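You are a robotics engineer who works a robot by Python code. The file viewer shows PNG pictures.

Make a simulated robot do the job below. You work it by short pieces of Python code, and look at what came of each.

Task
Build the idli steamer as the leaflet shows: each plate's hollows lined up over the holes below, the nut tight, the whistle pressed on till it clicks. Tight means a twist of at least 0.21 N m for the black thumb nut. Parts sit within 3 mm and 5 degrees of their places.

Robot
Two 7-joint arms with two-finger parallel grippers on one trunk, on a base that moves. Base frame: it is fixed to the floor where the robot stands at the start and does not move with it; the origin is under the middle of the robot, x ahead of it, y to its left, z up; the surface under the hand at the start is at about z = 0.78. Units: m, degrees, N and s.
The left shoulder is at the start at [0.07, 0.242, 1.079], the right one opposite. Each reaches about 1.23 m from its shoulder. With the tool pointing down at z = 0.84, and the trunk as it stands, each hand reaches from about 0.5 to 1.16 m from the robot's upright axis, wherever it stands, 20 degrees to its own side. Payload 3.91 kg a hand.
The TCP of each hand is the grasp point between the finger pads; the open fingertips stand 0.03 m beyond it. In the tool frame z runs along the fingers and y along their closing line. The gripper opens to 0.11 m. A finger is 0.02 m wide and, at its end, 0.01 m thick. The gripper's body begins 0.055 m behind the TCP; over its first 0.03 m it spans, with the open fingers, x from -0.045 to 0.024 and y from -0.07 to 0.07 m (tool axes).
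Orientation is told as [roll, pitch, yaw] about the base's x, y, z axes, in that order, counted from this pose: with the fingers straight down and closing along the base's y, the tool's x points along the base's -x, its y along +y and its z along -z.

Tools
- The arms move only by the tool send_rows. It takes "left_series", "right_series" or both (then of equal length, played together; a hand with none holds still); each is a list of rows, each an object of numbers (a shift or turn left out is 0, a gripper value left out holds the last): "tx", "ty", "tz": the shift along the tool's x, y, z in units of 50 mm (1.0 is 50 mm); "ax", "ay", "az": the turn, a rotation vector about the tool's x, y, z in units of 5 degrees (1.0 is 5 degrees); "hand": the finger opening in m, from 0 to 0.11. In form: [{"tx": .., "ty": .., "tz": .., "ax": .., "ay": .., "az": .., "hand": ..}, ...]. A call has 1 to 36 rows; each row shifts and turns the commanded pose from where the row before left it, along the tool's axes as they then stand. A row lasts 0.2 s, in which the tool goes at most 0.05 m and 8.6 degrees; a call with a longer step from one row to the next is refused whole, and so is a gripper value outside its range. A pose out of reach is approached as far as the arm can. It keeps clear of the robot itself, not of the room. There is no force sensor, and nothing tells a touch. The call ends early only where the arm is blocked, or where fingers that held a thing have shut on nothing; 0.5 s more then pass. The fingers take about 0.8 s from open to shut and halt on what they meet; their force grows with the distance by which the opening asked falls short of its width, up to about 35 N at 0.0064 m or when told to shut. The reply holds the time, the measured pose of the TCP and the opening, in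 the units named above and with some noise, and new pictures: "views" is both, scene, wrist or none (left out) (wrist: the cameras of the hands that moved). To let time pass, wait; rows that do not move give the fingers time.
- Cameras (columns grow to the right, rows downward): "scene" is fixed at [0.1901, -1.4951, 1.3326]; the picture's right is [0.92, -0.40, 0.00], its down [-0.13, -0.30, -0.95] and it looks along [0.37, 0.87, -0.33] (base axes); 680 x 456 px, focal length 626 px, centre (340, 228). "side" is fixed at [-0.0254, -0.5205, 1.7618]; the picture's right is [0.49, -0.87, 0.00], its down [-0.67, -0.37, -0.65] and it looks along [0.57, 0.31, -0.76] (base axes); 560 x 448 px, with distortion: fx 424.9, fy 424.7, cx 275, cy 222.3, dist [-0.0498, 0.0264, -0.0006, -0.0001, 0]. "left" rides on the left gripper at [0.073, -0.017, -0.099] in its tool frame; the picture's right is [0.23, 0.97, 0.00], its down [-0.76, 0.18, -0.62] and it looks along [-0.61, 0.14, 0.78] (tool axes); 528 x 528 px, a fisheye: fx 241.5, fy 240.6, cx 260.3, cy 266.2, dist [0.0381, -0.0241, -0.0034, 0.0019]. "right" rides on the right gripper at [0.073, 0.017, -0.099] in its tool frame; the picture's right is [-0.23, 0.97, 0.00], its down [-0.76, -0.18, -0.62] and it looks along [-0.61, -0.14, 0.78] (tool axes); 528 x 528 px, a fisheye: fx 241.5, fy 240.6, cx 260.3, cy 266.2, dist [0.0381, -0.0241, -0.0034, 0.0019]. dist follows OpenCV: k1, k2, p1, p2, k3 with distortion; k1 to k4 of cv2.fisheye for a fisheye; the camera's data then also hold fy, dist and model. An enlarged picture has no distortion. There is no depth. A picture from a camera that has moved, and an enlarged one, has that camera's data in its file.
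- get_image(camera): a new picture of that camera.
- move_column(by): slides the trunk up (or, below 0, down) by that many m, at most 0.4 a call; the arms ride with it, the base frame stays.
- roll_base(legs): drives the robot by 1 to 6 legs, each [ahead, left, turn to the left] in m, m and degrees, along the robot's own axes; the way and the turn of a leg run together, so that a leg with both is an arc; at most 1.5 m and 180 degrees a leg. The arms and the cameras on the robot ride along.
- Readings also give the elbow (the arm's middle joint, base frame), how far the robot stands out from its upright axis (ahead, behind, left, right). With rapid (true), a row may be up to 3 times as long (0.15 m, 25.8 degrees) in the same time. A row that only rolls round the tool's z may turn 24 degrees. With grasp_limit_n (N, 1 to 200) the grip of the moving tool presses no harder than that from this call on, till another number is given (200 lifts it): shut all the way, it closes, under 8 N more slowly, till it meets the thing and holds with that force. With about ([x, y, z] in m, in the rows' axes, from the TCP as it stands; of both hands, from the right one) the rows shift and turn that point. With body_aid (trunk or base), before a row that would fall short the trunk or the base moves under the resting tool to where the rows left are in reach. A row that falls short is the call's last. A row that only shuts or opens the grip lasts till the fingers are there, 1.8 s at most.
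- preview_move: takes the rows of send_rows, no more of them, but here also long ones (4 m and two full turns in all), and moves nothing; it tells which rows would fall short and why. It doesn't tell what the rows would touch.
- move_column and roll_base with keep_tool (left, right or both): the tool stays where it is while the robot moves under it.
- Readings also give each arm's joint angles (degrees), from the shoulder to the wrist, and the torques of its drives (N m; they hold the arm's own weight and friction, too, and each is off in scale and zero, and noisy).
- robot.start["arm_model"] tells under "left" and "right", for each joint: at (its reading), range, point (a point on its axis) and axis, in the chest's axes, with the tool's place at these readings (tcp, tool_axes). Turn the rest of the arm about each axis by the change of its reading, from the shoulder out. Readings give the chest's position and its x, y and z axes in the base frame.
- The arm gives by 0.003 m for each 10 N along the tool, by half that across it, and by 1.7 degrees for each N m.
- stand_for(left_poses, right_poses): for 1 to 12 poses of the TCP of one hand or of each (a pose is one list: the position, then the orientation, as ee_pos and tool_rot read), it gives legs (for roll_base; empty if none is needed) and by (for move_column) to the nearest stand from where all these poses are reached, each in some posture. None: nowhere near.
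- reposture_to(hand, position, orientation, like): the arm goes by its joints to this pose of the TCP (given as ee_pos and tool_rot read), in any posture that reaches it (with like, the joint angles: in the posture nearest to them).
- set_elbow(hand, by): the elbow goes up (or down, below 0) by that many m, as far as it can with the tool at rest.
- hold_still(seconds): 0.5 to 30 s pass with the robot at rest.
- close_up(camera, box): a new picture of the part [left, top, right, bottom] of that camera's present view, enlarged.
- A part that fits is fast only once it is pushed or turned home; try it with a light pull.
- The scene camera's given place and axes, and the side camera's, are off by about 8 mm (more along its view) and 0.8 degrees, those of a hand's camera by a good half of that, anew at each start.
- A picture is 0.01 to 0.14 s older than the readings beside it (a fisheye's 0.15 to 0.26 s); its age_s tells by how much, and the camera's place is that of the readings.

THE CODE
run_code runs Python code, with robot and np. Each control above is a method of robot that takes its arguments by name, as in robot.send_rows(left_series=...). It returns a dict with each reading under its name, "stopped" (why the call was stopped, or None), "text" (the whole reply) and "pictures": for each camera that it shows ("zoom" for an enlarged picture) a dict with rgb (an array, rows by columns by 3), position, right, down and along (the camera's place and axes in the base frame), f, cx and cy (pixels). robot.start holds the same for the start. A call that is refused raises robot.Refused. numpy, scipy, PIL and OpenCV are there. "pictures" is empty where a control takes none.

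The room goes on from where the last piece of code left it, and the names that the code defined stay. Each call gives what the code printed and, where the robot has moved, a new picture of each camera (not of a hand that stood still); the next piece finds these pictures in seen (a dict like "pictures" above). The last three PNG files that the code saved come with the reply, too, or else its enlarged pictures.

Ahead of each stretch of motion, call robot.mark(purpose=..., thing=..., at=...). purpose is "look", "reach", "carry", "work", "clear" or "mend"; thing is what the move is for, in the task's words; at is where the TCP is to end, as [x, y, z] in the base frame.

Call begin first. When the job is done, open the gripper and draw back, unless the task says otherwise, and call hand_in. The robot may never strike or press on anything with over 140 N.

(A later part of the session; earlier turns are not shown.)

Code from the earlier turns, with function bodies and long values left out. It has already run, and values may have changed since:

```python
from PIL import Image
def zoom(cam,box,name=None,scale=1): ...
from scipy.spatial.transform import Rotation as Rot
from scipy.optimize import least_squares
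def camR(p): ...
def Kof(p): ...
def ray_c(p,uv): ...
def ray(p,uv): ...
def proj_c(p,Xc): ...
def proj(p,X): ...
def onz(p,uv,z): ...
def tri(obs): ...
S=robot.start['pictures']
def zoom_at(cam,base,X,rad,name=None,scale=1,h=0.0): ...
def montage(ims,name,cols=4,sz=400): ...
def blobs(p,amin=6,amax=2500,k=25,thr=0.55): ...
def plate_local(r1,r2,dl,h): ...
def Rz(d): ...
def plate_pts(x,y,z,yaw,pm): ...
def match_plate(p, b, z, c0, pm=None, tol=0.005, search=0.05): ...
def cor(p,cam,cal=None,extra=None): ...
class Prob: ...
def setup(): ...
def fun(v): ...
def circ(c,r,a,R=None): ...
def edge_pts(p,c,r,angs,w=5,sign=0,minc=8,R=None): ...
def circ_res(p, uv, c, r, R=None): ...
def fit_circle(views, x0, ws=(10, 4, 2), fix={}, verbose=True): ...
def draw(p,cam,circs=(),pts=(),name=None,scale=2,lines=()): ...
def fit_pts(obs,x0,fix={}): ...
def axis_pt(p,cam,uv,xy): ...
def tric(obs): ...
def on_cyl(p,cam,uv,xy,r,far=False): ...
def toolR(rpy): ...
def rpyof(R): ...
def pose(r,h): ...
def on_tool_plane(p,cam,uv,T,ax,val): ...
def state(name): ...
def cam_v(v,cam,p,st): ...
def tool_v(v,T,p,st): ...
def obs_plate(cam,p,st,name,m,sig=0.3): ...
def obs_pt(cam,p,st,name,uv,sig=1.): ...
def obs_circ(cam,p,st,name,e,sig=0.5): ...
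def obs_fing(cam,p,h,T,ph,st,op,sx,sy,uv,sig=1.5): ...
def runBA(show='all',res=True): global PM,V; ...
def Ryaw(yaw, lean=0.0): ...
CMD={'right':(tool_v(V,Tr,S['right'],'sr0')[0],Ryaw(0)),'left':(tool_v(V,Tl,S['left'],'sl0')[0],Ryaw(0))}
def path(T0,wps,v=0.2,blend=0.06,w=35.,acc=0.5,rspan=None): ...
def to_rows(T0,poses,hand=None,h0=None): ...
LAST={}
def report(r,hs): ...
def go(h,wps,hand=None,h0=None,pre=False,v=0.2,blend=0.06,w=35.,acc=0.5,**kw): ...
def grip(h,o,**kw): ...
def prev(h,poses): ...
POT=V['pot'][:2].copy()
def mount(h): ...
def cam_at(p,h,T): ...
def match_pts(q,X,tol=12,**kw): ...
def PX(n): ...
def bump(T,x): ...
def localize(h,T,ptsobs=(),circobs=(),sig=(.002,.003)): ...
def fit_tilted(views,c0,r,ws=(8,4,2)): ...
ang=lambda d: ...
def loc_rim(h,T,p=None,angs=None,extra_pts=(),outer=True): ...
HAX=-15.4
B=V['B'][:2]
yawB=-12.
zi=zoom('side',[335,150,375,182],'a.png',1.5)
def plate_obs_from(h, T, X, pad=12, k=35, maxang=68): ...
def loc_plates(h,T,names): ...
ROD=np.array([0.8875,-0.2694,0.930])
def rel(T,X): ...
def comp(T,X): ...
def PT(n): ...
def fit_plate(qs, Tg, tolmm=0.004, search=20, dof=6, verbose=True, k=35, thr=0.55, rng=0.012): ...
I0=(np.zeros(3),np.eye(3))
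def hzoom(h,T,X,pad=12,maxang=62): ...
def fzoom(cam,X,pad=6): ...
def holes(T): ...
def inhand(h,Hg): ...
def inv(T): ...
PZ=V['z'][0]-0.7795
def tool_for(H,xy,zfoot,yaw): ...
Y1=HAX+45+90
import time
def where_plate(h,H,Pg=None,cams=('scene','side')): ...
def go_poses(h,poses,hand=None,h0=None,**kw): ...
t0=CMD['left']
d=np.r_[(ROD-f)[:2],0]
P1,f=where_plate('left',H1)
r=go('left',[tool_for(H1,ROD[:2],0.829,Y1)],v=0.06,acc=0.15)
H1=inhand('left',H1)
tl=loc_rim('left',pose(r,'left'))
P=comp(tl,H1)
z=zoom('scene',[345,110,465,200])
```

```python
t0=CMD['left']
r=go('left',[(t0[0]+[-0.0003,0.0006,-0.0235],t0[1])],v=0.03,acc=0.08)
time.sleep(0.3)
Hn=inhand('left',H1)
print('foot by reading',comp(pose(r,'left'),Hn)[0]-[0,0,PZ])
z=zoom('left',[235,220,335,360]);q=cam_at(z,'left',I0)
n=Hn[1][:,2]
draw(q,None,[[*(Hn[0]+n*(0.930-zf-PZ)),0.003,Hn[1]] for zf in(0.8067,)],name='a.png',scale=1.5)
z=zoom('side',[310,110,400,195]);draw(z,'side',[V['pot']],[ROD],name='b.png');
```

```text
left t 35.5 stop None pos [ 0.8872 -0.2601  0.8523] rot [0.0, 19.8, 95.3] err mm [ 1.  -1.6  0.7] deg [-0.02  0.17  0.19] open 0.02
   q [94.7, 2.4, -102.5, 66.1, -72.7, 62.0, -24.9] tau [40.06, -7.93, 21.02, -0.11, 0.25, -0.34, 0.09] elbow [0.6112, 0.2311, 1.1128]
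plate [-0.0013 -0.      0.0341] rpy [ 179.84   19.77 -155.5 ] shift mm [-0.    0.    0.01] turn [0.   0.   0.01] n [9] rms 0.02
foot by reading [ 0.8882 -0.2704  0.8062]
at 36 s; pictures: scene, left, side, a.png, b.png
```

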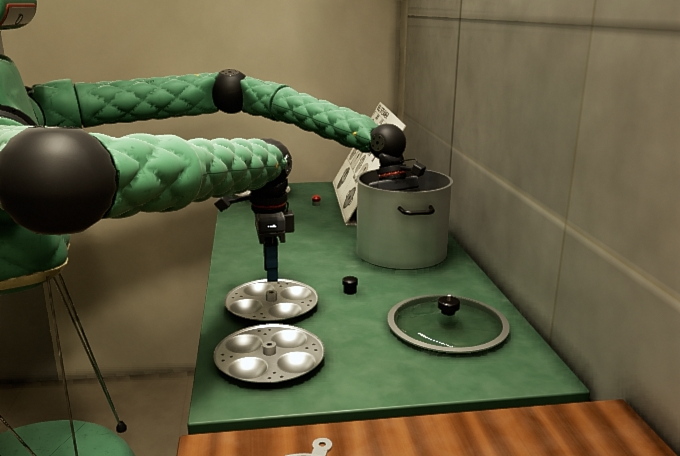

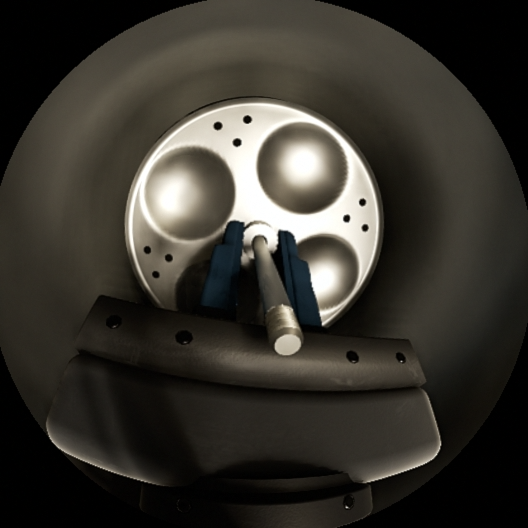

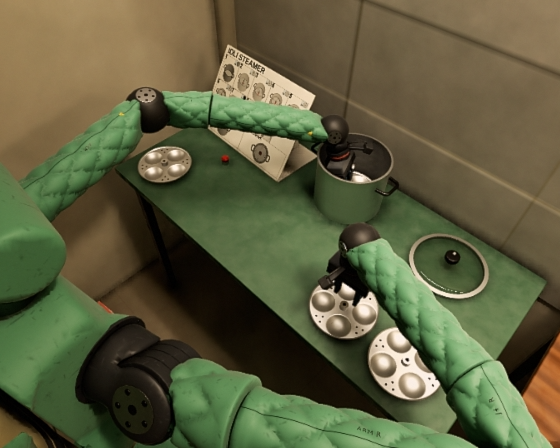

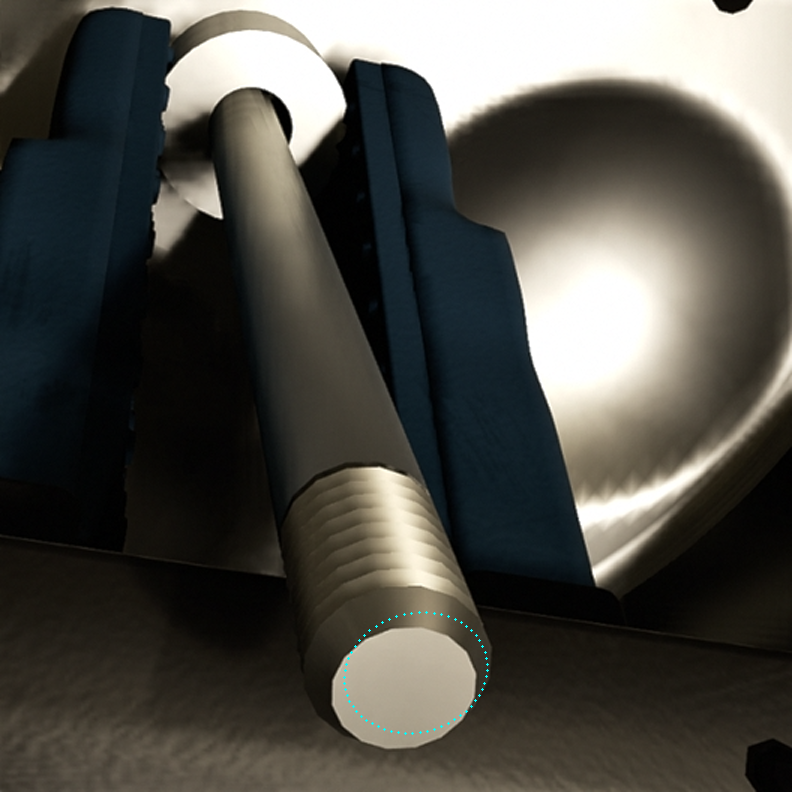

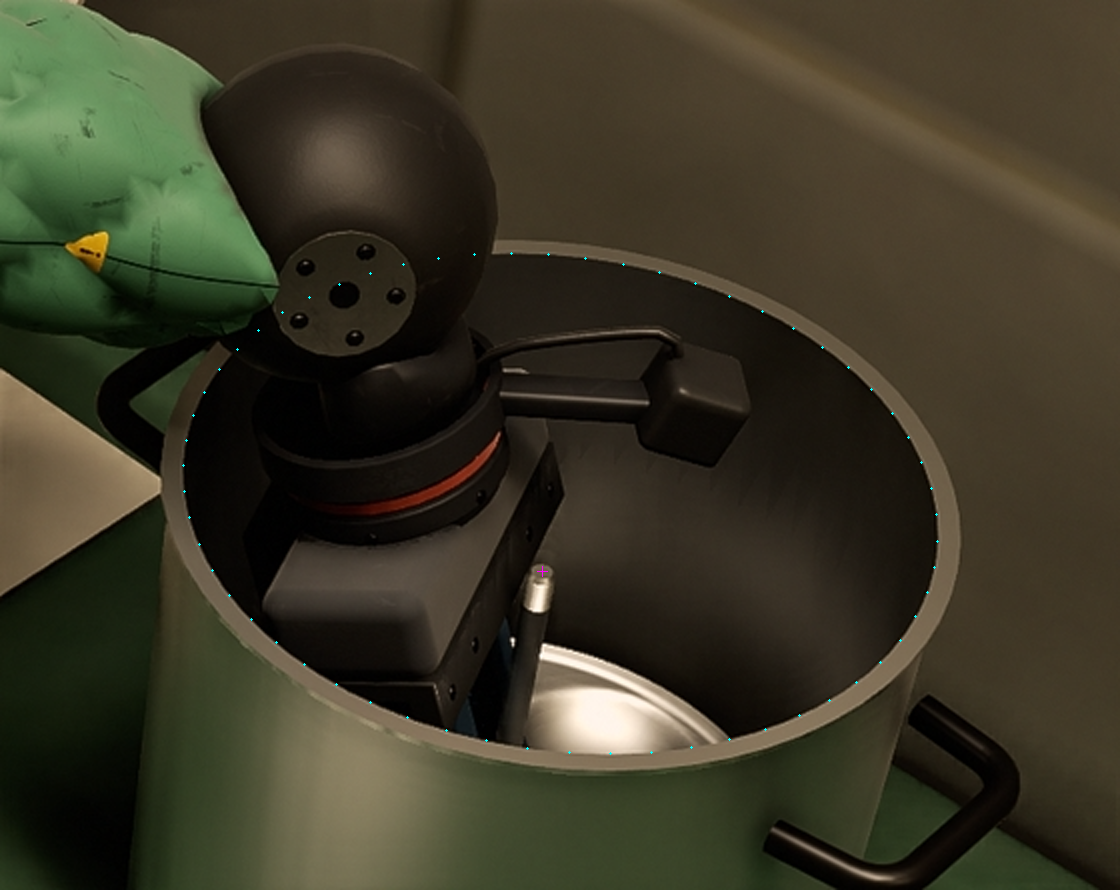

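```python
D=V['D'][:2]
robot.mark(purpose="clear",thing="first idli plate",at=[float(D[0]),float(D[1]),0.875])
r=grip('left',0.038)
time.sleep(0.3)
Hn=inhand('left',H1);Pa=comp(pose(r,'left'),Hn);print(Pa[0],Rot.from_matrix(Pa[1]).as_euler('zyx',degrees=True))
for y in(0,20,40):
    prev('left',[(CMD['left'][0]+[0,0,.2],CMD['left'][1]),([0.74,-0.0,1.05],Ryaw((95+y)/2,10)),([*D,0.95],Ryaw(y)),([*D,0.826],Ryaw(y)),([*D,1.03],Ryaw(y)),([*POT,1.04],Ryaw(y-10)),([*POT,.9],Ryaw(y-10))])
```

```text
left t 36.3 stop None pos [ 0.8872 -0.2598  0.8523] rot [0.0, 19.7, 95.3] err mm [ 1.  -1.3  0.7] deg [0.08 0.18 0.19] open 0.0377
   q [94.7, 2.4, -102.5, 66.1, -72.7, 62.1, -24.9] tau [38.72, -6.72, 20.32, -0.59, 0.35, -0.03, 0.27] elbow [0.6112, 0.2311, 1.1128]
plate [-0.0012 -0.0003  0.0342] rpy [ 179.96   19.73 -155.54] shift mm [ 0.14 -0.24  0.18] turn [0.11 0.04 0.05] n [9] rms 0.02
[ 0.8884 -0.2702  0.8197] [119.7454   0.0407   0.0282]
every row is in reach
every row is in reach
every row is in reach
at 36 s; pictures: scene, left, side, 152_zoom.png
```

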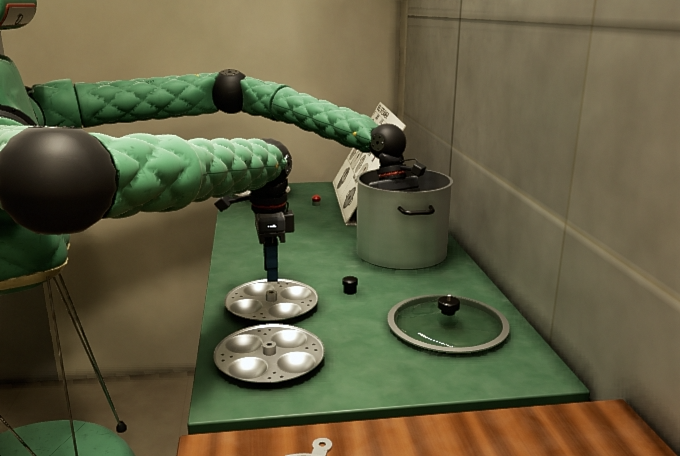

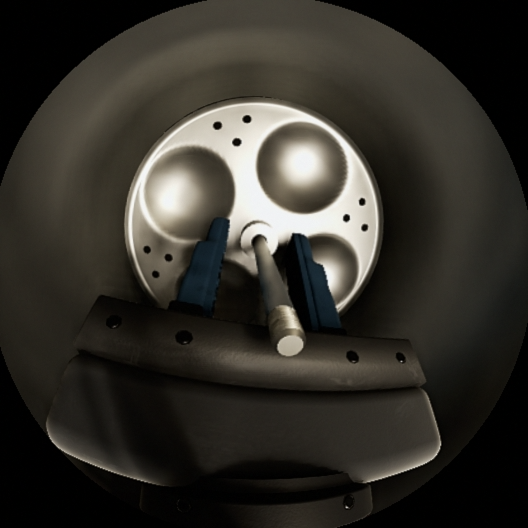

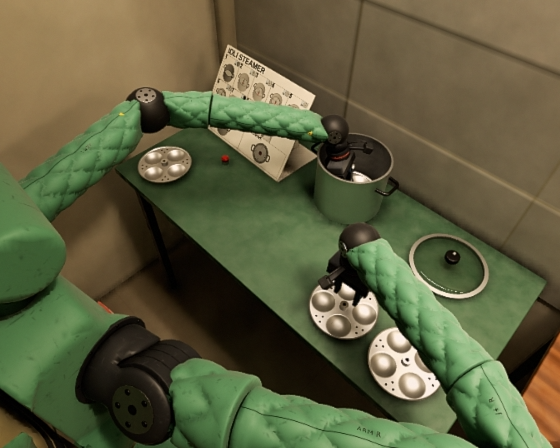

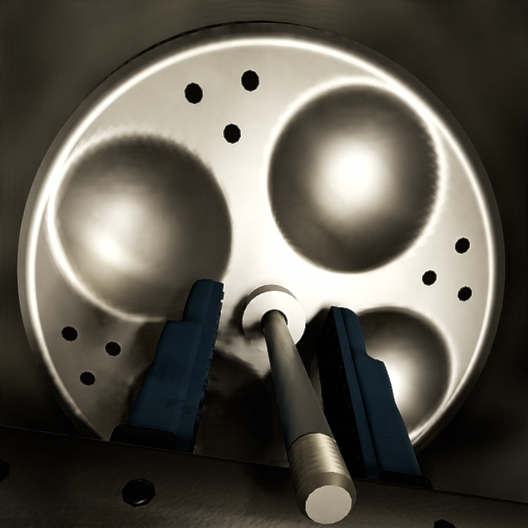

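```python
t0=CMD['left'];yawD=30.
CMD['left']=(np.array([0.8865,-0.2594,0.8525]),t0[1]);t0=CMD['left']
r=go('left',[(t0[0]+[0,0.003,.19],t0[1],0.035),([0.74,-0.0,1.04],Ryaw(62,10),0.1),([*D,0.96],Ryaw(yawD),0.07),([*D,0.868],Ryaw(yawD))],v=0.22,acc=0.3)
time.sleep(0.3)
zi=zoom('side',[335,150,375,182]);draw(zi,'side',[[*ROD,0.003]],name='a.png',scale=1.5)
tr=loc_plates('right',pose(r,'right'),'AB')
```

```text
left t 40.5 stop stopped in row 19 (left hand): the arm was blocked; the commanded pose is now the measured one pos [0.728  0.2017 0.9922] rot [-0.8, 3.8, 42.1] err mm [   4.8 -125.7  124.2] deg [-2.89  2.61 12.12] open 0.0377
   q [106.8, 48.7, -99.6, 108.8, -75.2, 87.6, -78.8] tau [27.3, -12.36, 22.05, -0.29, 0.4, 0.15, 0.21] elbow [0.4403, 0.6245, 1.1854]
t: 40.5
left_ee_pos: [0.728, 0.2017, 0.9922]
left_tool_rot: [-0.8, 3.8, 42.1]
left_opening: 0.0377
left_joint angles: [106.8, 48.7, -99.6, 108.8, -75.2, 87.6, -78.8]
left_joint torques: [27.3, -12.36, 22.05, -0.29, 0.4, 0.15, 0.21]
left_elbow: [0.4403, 0.6245, 1.1854]
right_ee_pos: [0.5254, -0.416, 0.8728]
right_tool_rot: [-0.3, -0.1, -12.1]
right_opening: 0.0445
right_joint angles: [-39.0, 101.8, 33.4, 133.9, 91.7, -79.3, 62.8]
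right_joint torques: [20.78, 25.72, 14.12, 1.65, -0.4, -0.01, 0.03]
right_elbow: [0.1777, -0.7685, 1.161]
left joints allow a turn about the tool's z of: [90.0, -260.0]
trunk travel left (down, up): [-0.524, 0.416]
robot x, y, heading: [-0.0042, -0.0038, 0.0]
stands out: [0.795, 0.27, 0.709, 0.862]
chest position: [0.0077, -0.002, 1.0785]
chest axes: [[1.0, 0.0005, -0.0073], [-0.0005, 1.0, 0.0025], [0.0074, -0.0025, 1.0]]
stopped in row 19 (left hand): the arm was blocked; the commanded pose is now the measured one
Traceback (most recent call last):
  File "code40", line 4, in <module>
    r=go('left',[(t0[0]+[0,0.003,.19],t0[1],0.035),([0.74,-0.0,1.04],Ryaw(62,10),0.1),([*D,0.96],Ryaw(yawD),0.07),([*D,0.868],Ryaw(yawD))],v=0.22,acc=0.3)
  File "code19", line 50, in go
    if r['stopped']: print(r['text']);raise RuntimeError('stopped')
                                      ^^^^^^^^^^^^^^^^^^^^^^^^^^^^^
RuntimeError: stopped
at 41 s; pictures: scene, left, side
```

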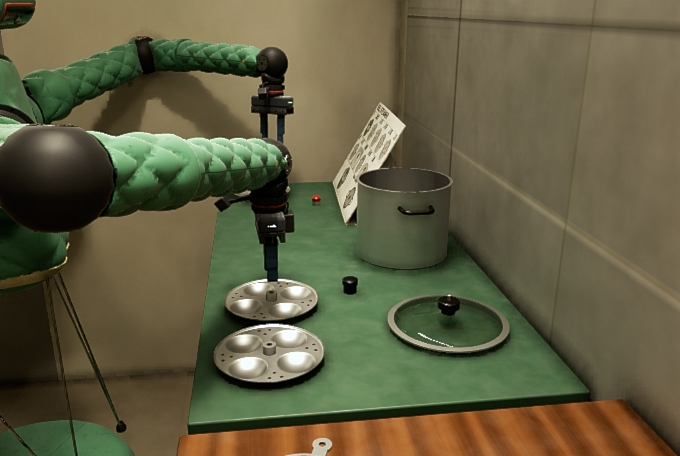

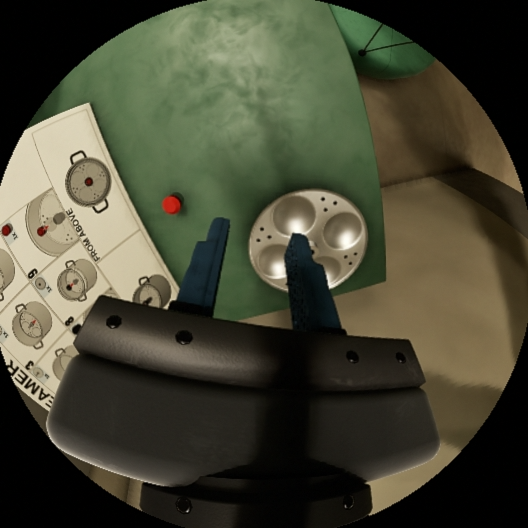

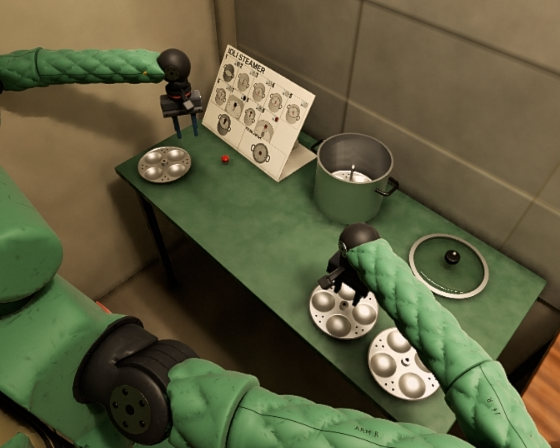

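```python
r=LAST['r'];T=pose(r,'left');q=cam_at(seen['left'],'left',T)
print('floor line (left cam)',onz(q,[[385,187],[410,181],[435,176]],0))
print('floor line (start left cam)',onz(cor(S['left'],'left'),[[358,145],[390,98],[420,56]],0))
print('floor line (scene)',onz(cor(S['scene'],'scene'),[[10,381],[100,377],[190,372]],0))
print('floor line (side)',onz(cor(S['side'],'side'),[[110,295],[150,264],[195,232]],0))
z=zoom('scene',[90,10,300,150],'a.png',1.5)
z=zoom('side',[80,200,230,320]);Image.fromarray((255*(z['rgb']/255.)**0.5).astype(np.uint8)).save('b.png');zw=z
zi=zoom('side',[335,150,375,182]);draw(zi,'side',[[*ROD,0.003]],name='c.png',scale=1.5);
```

```text
floor line (left cam) [[0.3339 0.7247 0.    ]
 [0.1879 0.7652 0.    ]
 [0.0262 0.8136 0.    ]]
floor line (start left cam) [[ 0.6163  0.6505  0.    ]
 [ 0.2956  0.7327  0.    ]
 [-0.0456  0.8303  0.    ]]
floor line (scene) [[-0.1176  0.8688  0.    ]
 [ 0.1931  0.7666  0.    ]
 [ 0.5129  0.6689  0.    ]]
floor line (side) [[0.4813 0.6622 0.    ]
 [0.7157 0.612  0.    ]
 [0.9951 0.5374 0.    ]]
at 41 s; pictures: a.png, b.png, c.png
```

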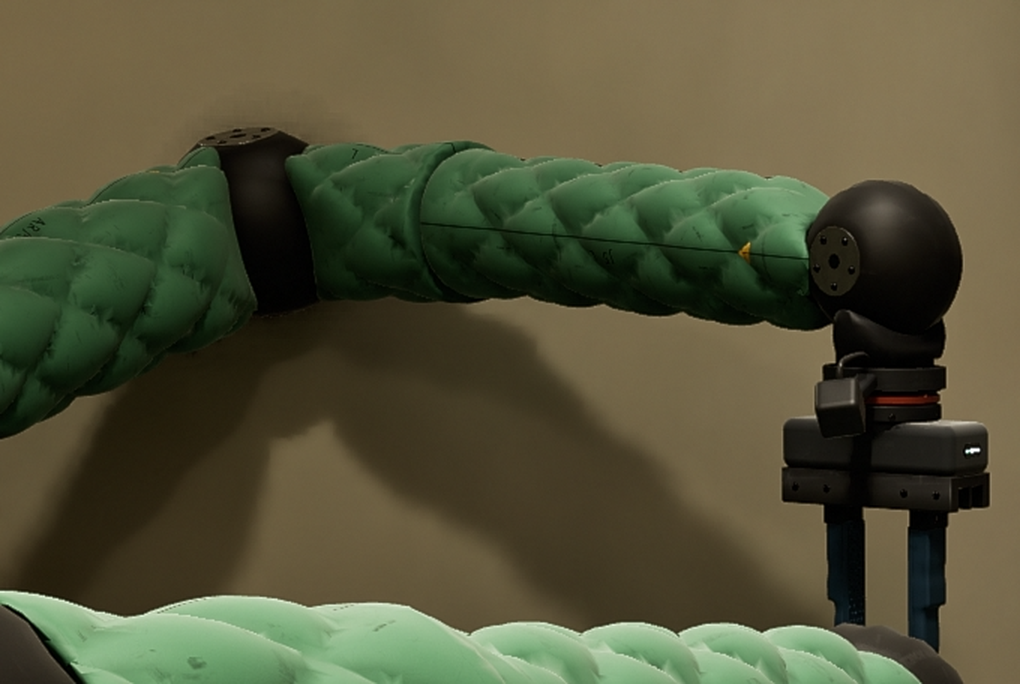

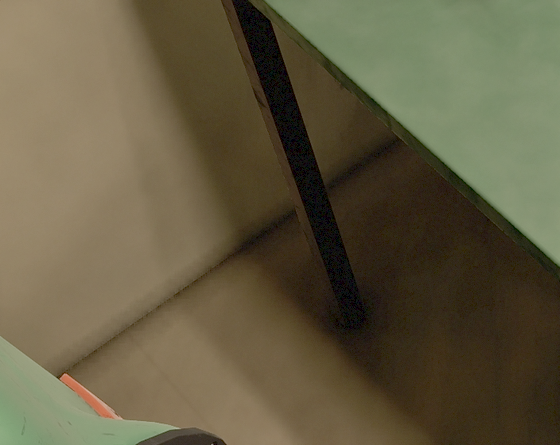

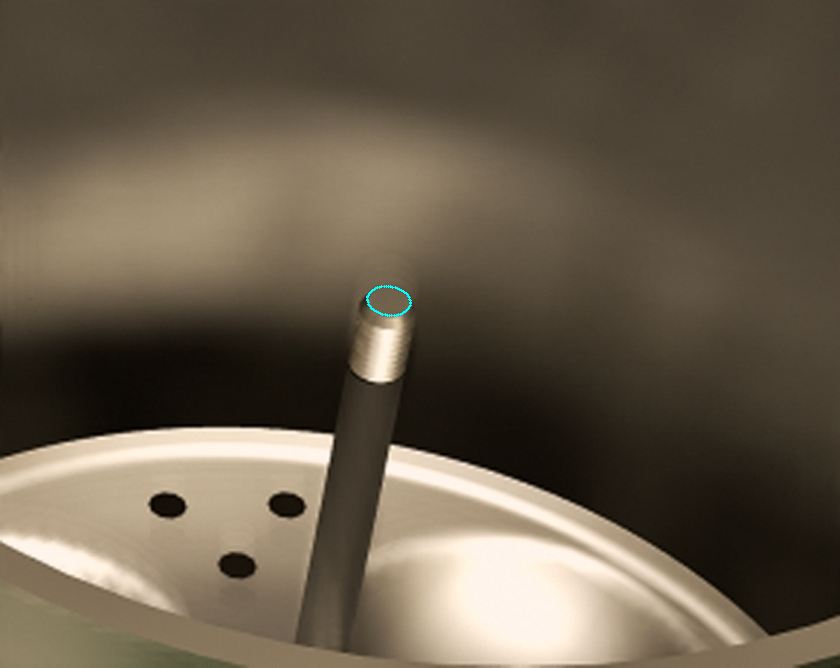

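```python
AM=robot.start['arm_model']
def fk(h,q,r=None):
    r=r or LAST['r'];m=AM[h];R=np.eye(3);t=np.zeros(3);pts=[]
    for i in range(7):
        p=np.array(m['point'][i]);a=np.array(m['axis'][i]);a=a/np.linalg.norm(a);pts.append(R@p+t)
        Ri=Rot.from_rotvec(a*np.radians(q[i]-m['at'][i])).as_matrix();t=t+R@(p-Ri@p);R=R@Ri
    Cx=np.array(r['chest axes']).T;c=np.array(r['chest position'])
    return c+Cx@(R@m['tcp']+t),Cx@R@np.array(m['tool_axes']).T,np.array(pts)@Cx.T+c
WN=np.array([0.26,0.966,0]);wall=lambda p:0.787-np.array(p)@WN
def ik(h,T,q0,ez=None):
    def F(q):
        p,R,pts=fk(h,q);o=[(p-T[0])*1e3,Rot.from_matrix(R@T[1].T).as_rotvec()*500,(q-q0)*1e-3]
        if ez is not None:o.append([(pts[3,2]-ez)*300])
        return np.concatenate(o)
    return least_squares(F,np.array(q0,float)).x
q0=np.array(r['left_joint angles']);T=pose(r,'left');print(fk('left',q0)[0],fk('left',q0)[2][3],wall(r['left_elbow']))
q=q0
for ez in(1.25,1.3,1.35,1.4,1.45,1.5):
    q=ik('left',T,q,ez);e=fk('left',q)[2][3];print(ez,q.round(0),e,wall(e).round(3))
    qq=q
    for ps in path(T,[([*D,0.96],Ryaw(30)),([*D,0.826],Ryaw(30))]): qq=ik('left',ps,qq)
    e=fk('left',qq)[2][3];print('      at D',qq.round(0),e,wall(e).round(3))
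```

```text
[0.7198 0.2043 0.9979] [0.4385 0.6248 1.1851] 0.06925499999999996
1.25 [ 117.   46. -114.  108.  -70.   80.  -82.] [0.4337 0.6056 1.25  ] 0.089
      at D [ 109.   55. -121.  109.  -85.   72. -100.] [0.391  0.6694 1.1688] 0.039
1.3 [ 125.   43. -124.  108.  -65.   74.  -85.] [0.4251 0.5866 1.3   ] 0.11
      at D [ 116.   52. -132.  109.  -81.   66. -101.] [0.3979 0.6515 1.2154] 0.054
1.35 [ 131.   39. -134.  108.  -59.   67.  -88.] [0.4162 0.5589 1.35  ] 0.139
      at D [ 123.   47. -142.  109.  -76.   59. -102.] [0.4062 0.6244 1.2648] 0.078
1.4 [ 137.   33. -143.  108.  -52.   61.  -93.] [0.4067 0.5201 1.4   ] 0.179
      at D [ 129.   41. -152.  109.  -69.   51. -105.] [0.4165 0.5841 1.3171] 0.114
1.45 [ 142.   26. -153.  108.  -42.   54. -100.] [0.3965 0.4645 1.45  ] 0.235
      at D [ 133.   33. -162.  109.  -58.   43. -111.] [0.4295 0.5237 1.3707] 0.169
1.5 [ 147.   15. -164.  108.  -25.   48. -114.] [0.3847 0.374  1.5   ] 0.326
      at D [ 136.   21. -173.  109.  -39.   33. -125.] [0.4463 0.431  1.42  ] 0.255
at 41 s; pictures: none, as the robot has not moved
```

```python
r0=LAST['r']
for s in(0.13,0.15,0.18):
    rr=dict(r0);rr['chest position']=np.array(r0['chest position'])+[0,-s,0];LAST['r']=rr
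    ws=[]
    for zz in(0.826,1.03):
      for ez in(1.0,1.05,1.1,1.15,1.2):
        q=ik('left',(np.array([*D,zz]),Ryaw(30)),q0,ez);ws.append(wall(fk('left',q)[2][3]))
    print(s,'worst wall distance of the elbow at D',min(ws).round(3))
    for n,y in(('A',-20),('B',-12)):
        for zz in(0.826,0.9):
            q=ik('right',(np.array([*V[n][:2],zz]),Ryaw(y)),np.array(r0['right_joint angles']));print('   ',n,q.round(0),fk('right',q)[2][3])
LAST['r']=r0
print('table corners',onz(cor(S['scene'],'scene'),[[188,424],[222,184],[589,391]],0.7795))
p=robot.get_image(camera='right')['pictures']['right'];Image.fromarray((255*(S['right']['rgb']/255.)**0.6).astype(np.uint8)).resize((900,900)).save('a.png')
z=zoom('scene',[0,260,260,456]);Image.fromarray((255*(z['rgb']/255.)**0.6).astype(np.uint8)).save('b.png')
```

```text
0.13 worst wall distance of the elbow at D 0.128
    A [-42.  84.  36. 136.  82. -89.  62.] [ 0.0667 -0.9123  1.0309]
    A [-37.  84.  41. 137.  89. -96.  63.] [ 0.0706 -0.9126  1.0343]
    B [-54. 121.  40. 136.  89. -65.  81.] [ 0.3279 -0.8247  1.2287]
    B [-46. 120.  42. 137.  98. -70.  78.] [ 0.298  -0.83    1.2583]
0.15 worst wall distance of the elbow at D 0.146
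    A [-41.  87.  34. 137.  83. -87.  66.] [ 0.0856 -0.9335  1.0503]
    A [-36.  86.  39. 138.  90. -94.  66.] [ 0.086  -0.9336  1.0528]
    B [-56. 123.  41. 136.  89. -64.  84.] [ 0.348  -0.8304  1.235 ]
    B [-48. 122.  43. 137.  98. -68.  80.] [ 0.3173 -0.8358  1.2681]
0.18 worst wall distance of the elbow at D 0.172
    A [-41.  92.  31. 139.  83. -82.  71.] [ 0.1187 -0.9622  1.0871]
    A [-35.  91.  36. 140.  91. -90.  70.] [ 0.1119 -0.9627  1.0873]
    B [-58. 127.  44. 136.  90. -63.  88.] [ 0.3772 -0.8374  1.2428]
    B [-49. 126.  45. 137.  99. -67.  84.] [ 0.3454 -0.8429  1.2811]
table corners [[ 0.3047 -0.7203  0.7795]
 [ 0.6404  0.4929  0.7795]
 [ 0.8782 -0.877   0.7795]]
at 41 s; pictures: a.png, b.png
```

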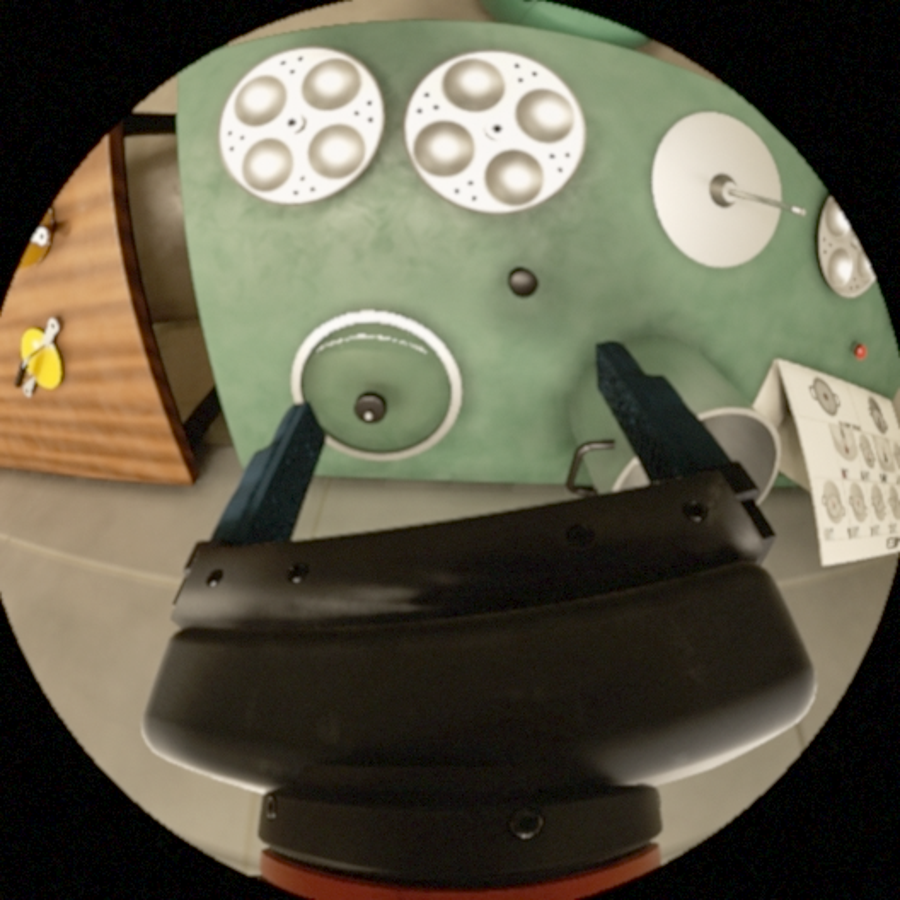

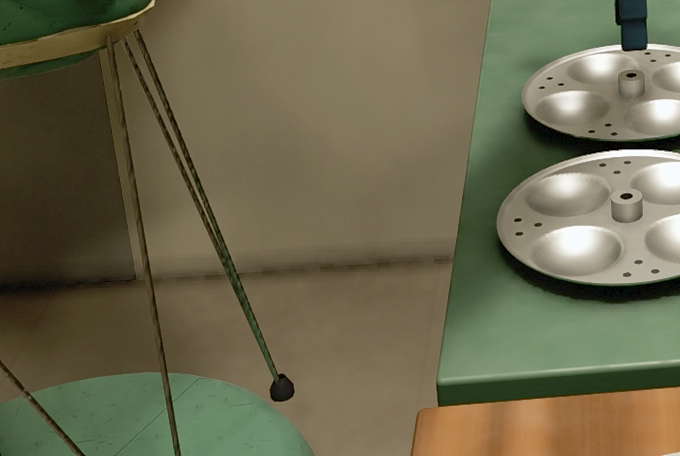

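```python
robot.mark(purpose="mend",thing="left elbow clear of the wall",at=[float(x) for x in r0['left_ee_pos']])
r=robot.roll_base(legs=[[0,-0.13,0]],keep_tool="both");LAST['r']=r
print(r['text']);print(wall(r['left_elbow']))
```

```text
t: 43.8
left_ee_pos: [0.7286, 0.2036, 0.9913]
left_tool_rot: [-0.8, 4.1, 42.0]
left_opening: 0.0377
left_joint angles: [107.5, 59.4, -100.3, 107.9, -76.5, 90.7, -89.7]
left_joint torques: [24.77, -19.23, 23.43, -0.88, 0.56, 0.12, 0.4]
left_elbow: [0.3676, 0.5617, 1.1648]
right_ee_pos: [0.5228, -0.4141, 0.8734]
right_tool_rot: [-0.5, -0.1, -12.1]
right_opening: 0.0445
right_joint angles: [-47.2, 120.5, 39.4, 137.6, 94.8, -67.5, 80.1]
right_joint torques: [28.89, 14.97, 12.42, 1.21, -0.36, 0.14, 0.01]
right_elbow: [0.3033, -0.8229, 1.2563]
trunk travel left (down, up): [-0.524, 0.416]
robot x, y, heading: [-0.003, -0.1265, -0.0]
stands out: [0.793, 0.27, 0.778, 0.789]
chest position: [0.0084, -0.128, 1.077]
chest axes: [[1.0, -0.0022, -0.0079], [0.0022, 1.0, -0.0002], [0.0079, 0.0002, 1.0]]
0.14882180000000012
at 44 s; pictures: scene, side
```

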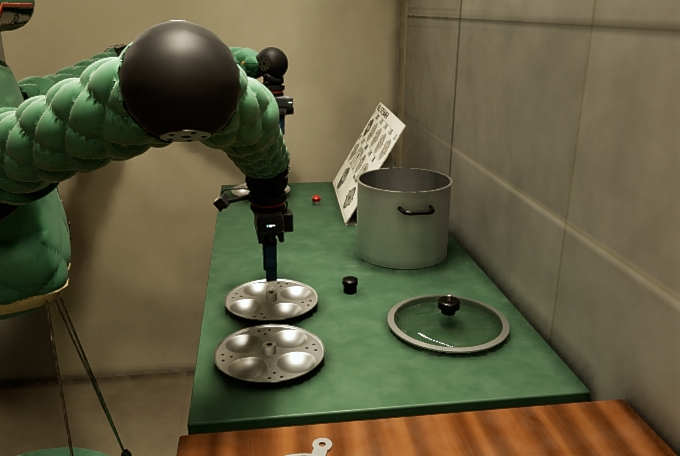

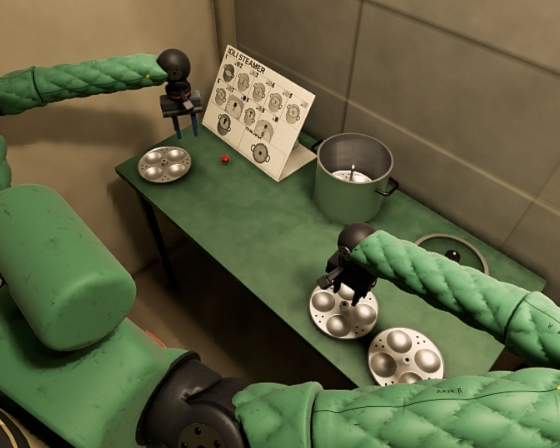

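```python
def grasp_plate(h,n,yaw,names):
    t=loc_plates(h,pose(LAST['r'],h),names);CMD[h]=t;g=np.array([*V[n][:2],0.8265])
    r=go(h,[(g+[0,0,0.02],Ryaw(yaw),0.01),(g,Ryaw(yaw))],hand=0.034,v=0.06,acc=0.15);time.sleep(0.3)
    t=loc_plates(h,pose(r,h),n);print('err mm',(t[0]-g)*1e3);return t,g
robot.mark(purpose="reach",thing="second idli plate",at=[float(B[0]),float(B[1]),0.8265])
tr,g=grasp_plate('right','B',yawB,'AB')
if np.abs(tr[0]-g).max()<0.0022:
    r=grip('right',0.0);time.sleep(0.3);H2=inhand('right',rel(tr,PT('B')))
```

```text
matched 13 f 502.4
matched 11 f 492.2
loc [ 0.5225 -0.4132  0.8738] [ -0.37  -0.15 -12.18] d mm [-0.33  0.87  0.37] sd [0.09 0.07 0.11 0.66 0.85 0.26] rms 0.19
right t 45.9 stop None pos [ 0.5226 -0.4145  0.8254] rot [0.0, -0.2, -12.2] err mm [ 0.   0.9 -1.1] deg [-0.04 -0.2  -0.2 ] open 0.0337
   q [-49.1, 123.2, 33.9, 137.0, 90.1, -61.0, 81.7] tau [28.86, 13.51, 11.54, 1.23, -0.58, 0.15, 0.02] elbow [0.3246, -0.8133, 1.2633]
matched 12 f 394.2
loc [ 0.523  -0.4147  0.8271] [  0.    -0.22 -12.2 ] d mm [ 0.36 -0.18  1.71] sd [0.08 0.09 0.11 1.77 1.79 0.7 ] rms 0.93
err mm [0.3987 0.7318 0.6051]
right t 46.7 stop None pos [ 0.5223 -0.415   0.8251] rot [0.0, -0.1, -12.2] err mm [-0.3  0.4 -1.4] deg [-0.02 -0.1  -0.2 ] open 0.0198
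   q [-49.1, 123.2, 33.9, 137.0, 90.1, -61.0, 81.6] tau [30.49, 14.34, 12.71, 1.8, -0.5, -0.02, 0.14] elbow [0.3239, -0.8123, 1.2609]
plate [0.0008 0.0001 0.0325] rpy [-180.     -0.1   157.17] shift mm [ 0.47  0.85 -1.54] turn [ 0.   -0.12 -0.  ] n [9] rms 0.05
at 47 s; pictures: scene, right, side, 167_zoom.png, 169_zoom.png, 171_zoom.png
```

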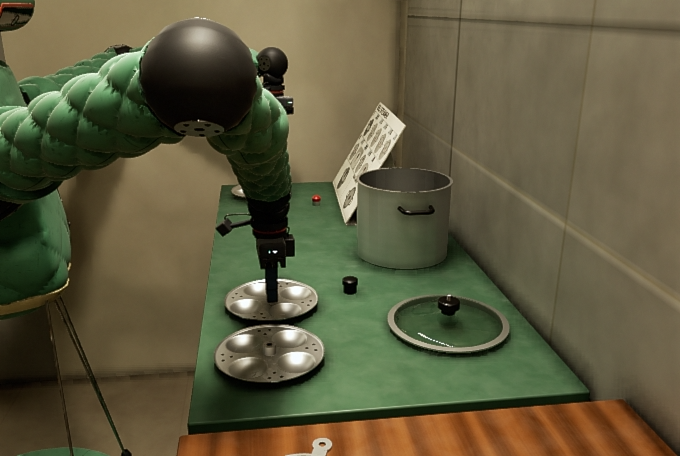

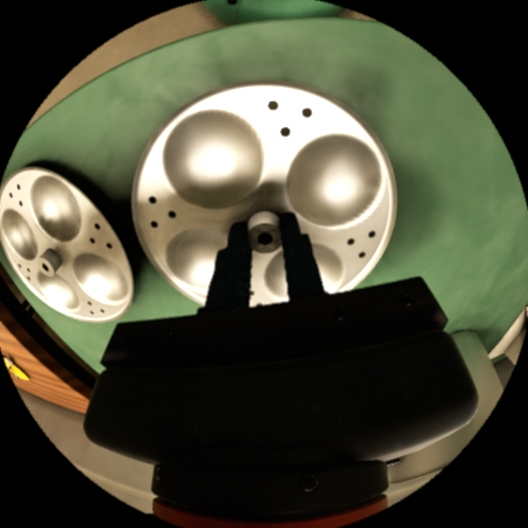

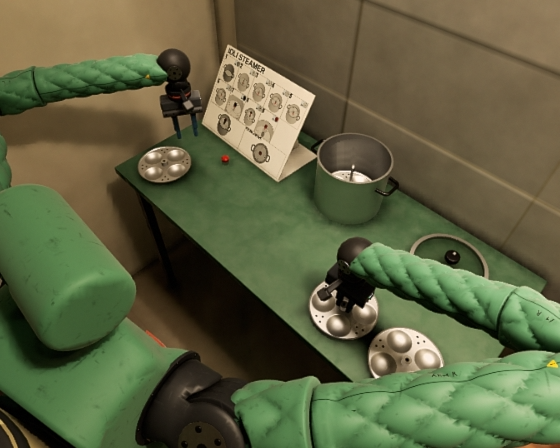

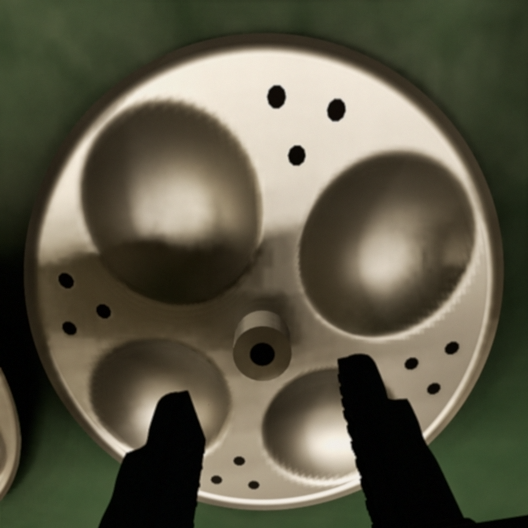

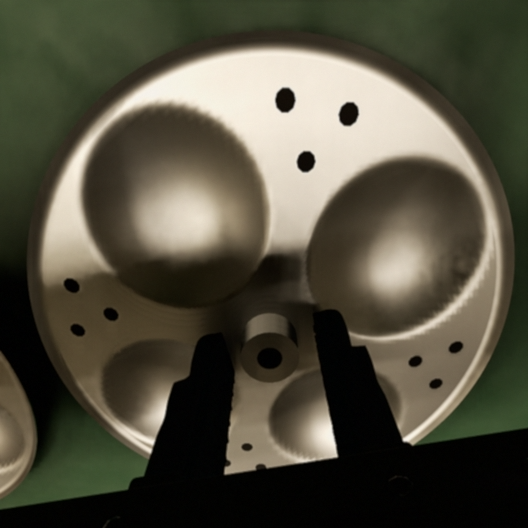

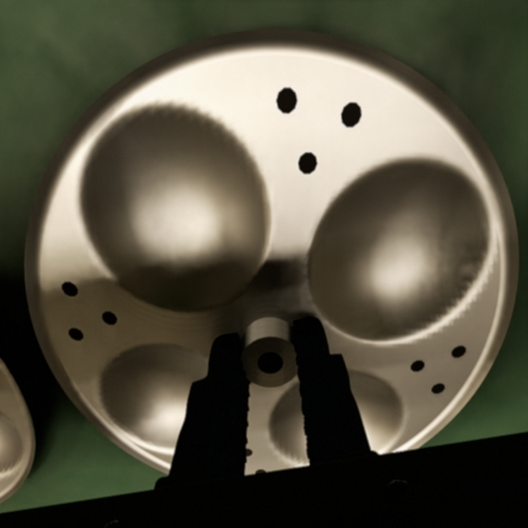

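```python
def go(h,wps,hand=None,h0=None,pre=False,v=0.2,blend=0.06,w=35.,acc=0.5,settle=1,**kw):
    poses=path(CMD[h],wps,v,blend,w,acc);poses+=[poses[-1]]*settle;rows=to_rows(CMD[h],poses,hand,h0)
    if pre:
        r=robot.preview_move(**{h+'_series':rows});print(len(rows),r['text']);return r
    assert len(rows)<=36,len(rows)
    r=robot.send_rows(**{h+'_series':rows},**kw);CMD[h]=poses[-1]
    report(r,[h])
    if h=='left': print('   wall',wall(r['left_elbow']).round(3))
    if r['stopped']: print(r['text']);raise RuntimeError('stopped')
    return r
def yawof(R): return Rot.from_matrix(R).as_euler('zyx',degrees=True)[0]
def carry_plate(h,H,n,Yt,via=None):
    P0=comp(pose(LAST['r'],h),H);y0=yawof(P0[1]);C=V[n][:2];CMD[h]=comp((np.array([*C,V['z'][0]]),P0[1]),inv(H))
    m=C+0.3*(ROD[:2]-C) if via is None else np.array(via)
    wps=[(*tool_for(H,C,0.85,y0),0.04),(*tool_for(H,m,1.0,y0+0.5*(Yt-y0)),0.08),(*tool_for(H,ROD[:2],1.0,Yt),0.025),tool_for(H,ROD[:2],0.938,Yt)]
    pr=go(h,wps,pre=True,v=0.18,acc=0.25);assert 'every row' in pr['text']
    r=go(h,wps,v=0.18,acc=0.25);H=inhand(h,H);P,f=where_plate(h,H);return H,P,f
Y2=HAX;SEAT=[0.8067+0.0284*i for i in range(4)]
robot.mark(purpose="carry",thing="second idli plate",at=[float(x) for x in tool_for(H2,ROD[:2],SEAT[1],Y2)[0]])
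H2,P2,f=carry_plate('right',H2,'B',Y2)
```

```text
21 right hand would fall short: row 16, 17, 19 (row 16: joint 1, 2 at its end (1 is at the shoulder); short by 0.01 m and 0.0 degrees; another posture of the arm reaches the last pose; with body_aid the robot looks for a place from which the rows are in reach)
Traceback (most recent call last):
  File "code46", line 21, in <module>
    H2,P2,f=carry_plate('right',H2,'B',Y2)
            ~~~~~~~~~~~^^^^^^^^^^^^^^^^^^^
  File "code46", line 17, in carry_plate
    pr=go(h,wps,pre=True,v=0.18,acc=0.25);assert 'every row' in pr['text']
                                                 ^^^^^^^^^^^^^^^^^^^^^^^^^
AssertionError
at 47 s; pictures: scene, side
```

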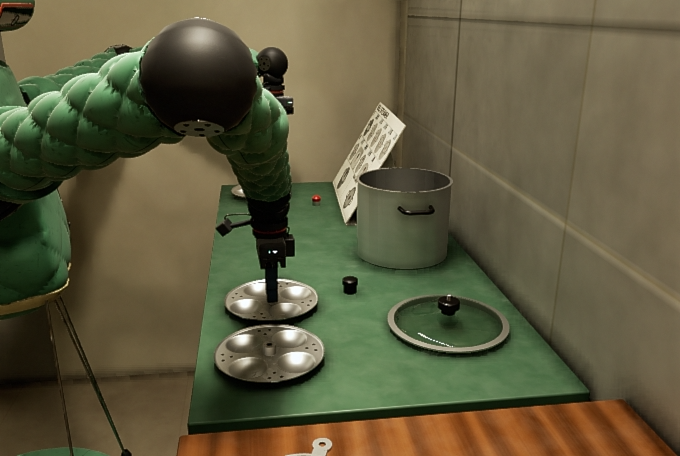

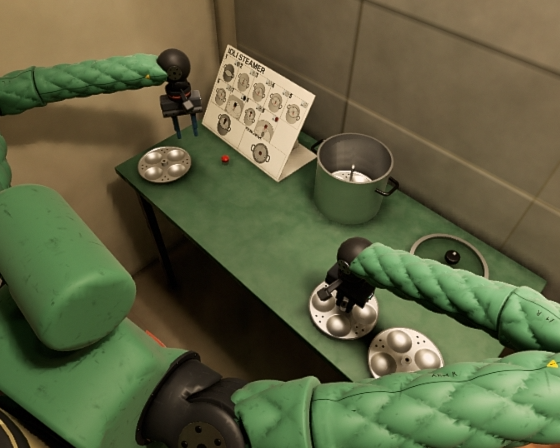

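```python
r0=LAST['r'];NUT=np.array([0.6923,-0.4194])+[-0.0047,0.0013];LID=V['lid0'][:2];WH=V['wh0'][:2];A=V['A'][:2]
def margin(h,q):
    rg=np.array(AM[h]['range']);return np.minimum(q-rg[:,0],rg[:,1]-q)[:6].min()
for th in(0,8,11,14):
    rr=dict(r0);b=np.array([*r0['robot x, y, heading'][:2],0]);rr['chest position']=b+Rz(th)@(np.array(r0['chest position'])-b);rr['chest axes']=(Rz(th)@np.array(r0['chest axes']).T).T;LAST['r']=rr
    print('turn',th)
    for h,L in(('right',[('pot',POT,.88),('pot',POT,1.08),('A',A,.826),('A',A,.92),('nut',NUT,.82),('lid',LID,.84)]),('left',[('D',D,.826),('D',D,1.0),('pot',POT,.91),('pot',POT,1.1),('wh',WH,.815)])):
        o=[]
        for n,xy,z in L:
            ms=[];ws=[]
            for ez in np.arange(1.05,1.41,.05):
                q=ik(h,(np.array([*xy,z]),Ryaw(0)),np.array(r0[h+'_joint angles']),ez);ms.append(margin(h,q));ws.append(wall(fk(h,q)[2][3]))
            o.append((n,z,round(max(ms)),int((np.array(ms)>0).sum()),round(min(ws),3) if h=='left' else ''))
        print('  ',h,o)
LAST['r']=r0
```

```text
turn 0
   right [('pot', 0.88, -7, 0, ''), ('pot', 1.08, -3, 0, ''), ('A', 0.826, 8, 7, ''), ('A', 0.92, 8, 6, ''), ('nut', 0.82, 10, 3, ''), ('lid', 0.84, 13, 4, '')]
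   left [('D', 0.826, 35, 4, np.float64(0.124)), ('D', 1.0, 27, 6, np.float64(0.125)), ('pot', 0.91, 30, 6, np.float64(0.485)), ('pot', 1.1, 26, 7, np.float64(0.507)), ('wh', 0.815, 36, 5, np.float64(0.195))]
turn 8
   right [('pot', 0.88, 1, 1, ''), ('pot', 1.08, 6, 3, ''), ('A', 0.826, 5, 5, ''), ('A', 0.92, 5, 4, ''), ('nut', 0.82, 19, 5, ''), ('lid', 0.84, 27, 7, '')]
   left [('D', 0.826, 35, 5, np.float64(0.133)), ('D', 1.0, 27, 7, np.float64(0.134)), ('pot', 0.91, 19, 6, np.float64(0.518)), ('pot', 1.1, 16, 6, np.float64(0.543)), ('wh', 0.815, 36, 5, np.float64(0.214))]
turn 11
   right [('pot', 0.88, 3, 2, ''), ('pot', 1.08, 10, 3, ''), ('A', 0.826, 5, 5, ''), ('A', 0.92, 4, 3, ''), ('nut', 0.82, 22, 6, ''), ('lid', 0.84, 29, 6, '')]
   left [('D', 0.826, 35, 5, np.float64(0.138)), ('D', 1.0, 28, 7, np.float64(0.14)), ('pot', 0.91, 15, 5, np.float64(0.532)), ('pot', 1.1, 12, 6, np.float64(0.559)), ('wh', 0.815, 36, 5, np.float64(0.223))]
turn 14
   right [('pot', 0.88, 7, 2, ''), ('pot', 1.08, 13, 4, ''), ('A', 0.826, 4, 4, ''), ('A', 0.92, 4, 2, ''), ('nut', 0.82, 22, 6, ''), ('lid', 0.84, 34, 7, '')]
   left [('D', 0.826, 35, 6, np.float64(0.144)), ('D', 1.0, 30, 7, np.float64(0.145)), ('pot', 0.91, 10, 5, np.float64(0.547)), ('pot', 1.1, 8, 5, np.float64(0.577)), ('wh', 0.815, 36, 5, np.float64(0.232))]
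at 47 s; pictures: none, as the robot has not moved
```

```python
P0=comp(pose(LAST['r'],'right'),H2);y0=yawof(P0[1]);CMD['right']=comp((np.array([*B,V['z'][0]]),P0[1]),inv(H2))
r=go('right',[(*tool_for(H2,B,0.83,y0),0.03),tool_for(H2,B+[0.04,-0.005],0.90,y0)],v=0.15,acc=0.3,settle=0)
r=robot.roll_base(legs=[[0,0,14]]);LAST['r']=r;print(r['text']);print(wall(r['left_elbow']))
CMD['right']=pose(r,'right');CMD['left']=pose(r,'left')
P0=comp(CMD['right'],H2);y0=yawof(P0[1]);c=P0[0][:2];print(P0[0],y0)
wps=[(*tool_for(H2,c+0.22*(ROD[:2]-c),0.995,(y0+Y2)/2),0.05),(*tool_for(H2,ROD[:2],0.995,Y2),0.025),tool_for(H2,ROD[:2],0.940,Y2)]
pr=go('right',wps,pre=True,v=0.18,acc=0.25)
go('right',wps+[tool_for(H2,ROD[:2],SEAT[1],Y2)],pre=True,v=0.18,acc=0.25);
```

```text
right t 48.5 stop None pos [ 0.5624 -0.4212  0.9477] rot [0.0, -0.1, -12.2] err mm [-0.9 -0.6  1.6] deg [-0.  0. -0.] open 0.0198
   q [-39.0, 122.7, 38.9, 132.2, 105.5, -69.8, 72.5] tau [29.09, 18.18, 13.84, -2.74, -0.62, -0.05, 0.03] elbow [0.2879, -0.8142, 1.3026]
t: 50.1
left_ee_pos: [0.625, 0.3714, 0.9917]
left_tool_rot: [-0.8, 4.0, 56.3]
left_opening: 0.0377
left_joint angles: [107.5, 59.4, -100.3, 108.0, -76.5, 90.7, -89.7]
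left_joint torques: [24.29, -17.17, 20.57, -1.08, 0.38, -0.02, 0.44]
left_elbow: [0.1877, 0.6294, 1.1656]
right_ee_pos: [0.6173, -0.2751, 0.9462]
right_tool_rot: [0.0, 0.0, 2.1]
right_opening: 0.0198
right_joint angles: [-39.1, 122.8, 38.9, 132.1, 105.4, -69.8, 72.5]
right_joint torques: [28.74, 18.89, 14.59, -2.19, -0.48, 0.1, -0.04]
right_elbow: [0.4468, -0.7198, 1.3026]
trunk travel left (down, up): [-0.524, 0.416]
robot x, y, heading: [-0.0012, -0.131, 14.0]
stands out: [0.793, 0.27, 0.778, 0.78]
chest position: [0.0081, -0.1253, 1.0791]
chest axes: [[0.9701, 0.2427, -0.0081], [-0.2427, 0.9701, -0.0003], [0.0077, 0.0023, 1.0]]
0.13019760000000014
[ 0.6165 -0.2751  0.9137] -20.72543143136682
15 every row is in reach
18 every row is in reach
at 50 s; pictures: scene, right, left, side
```

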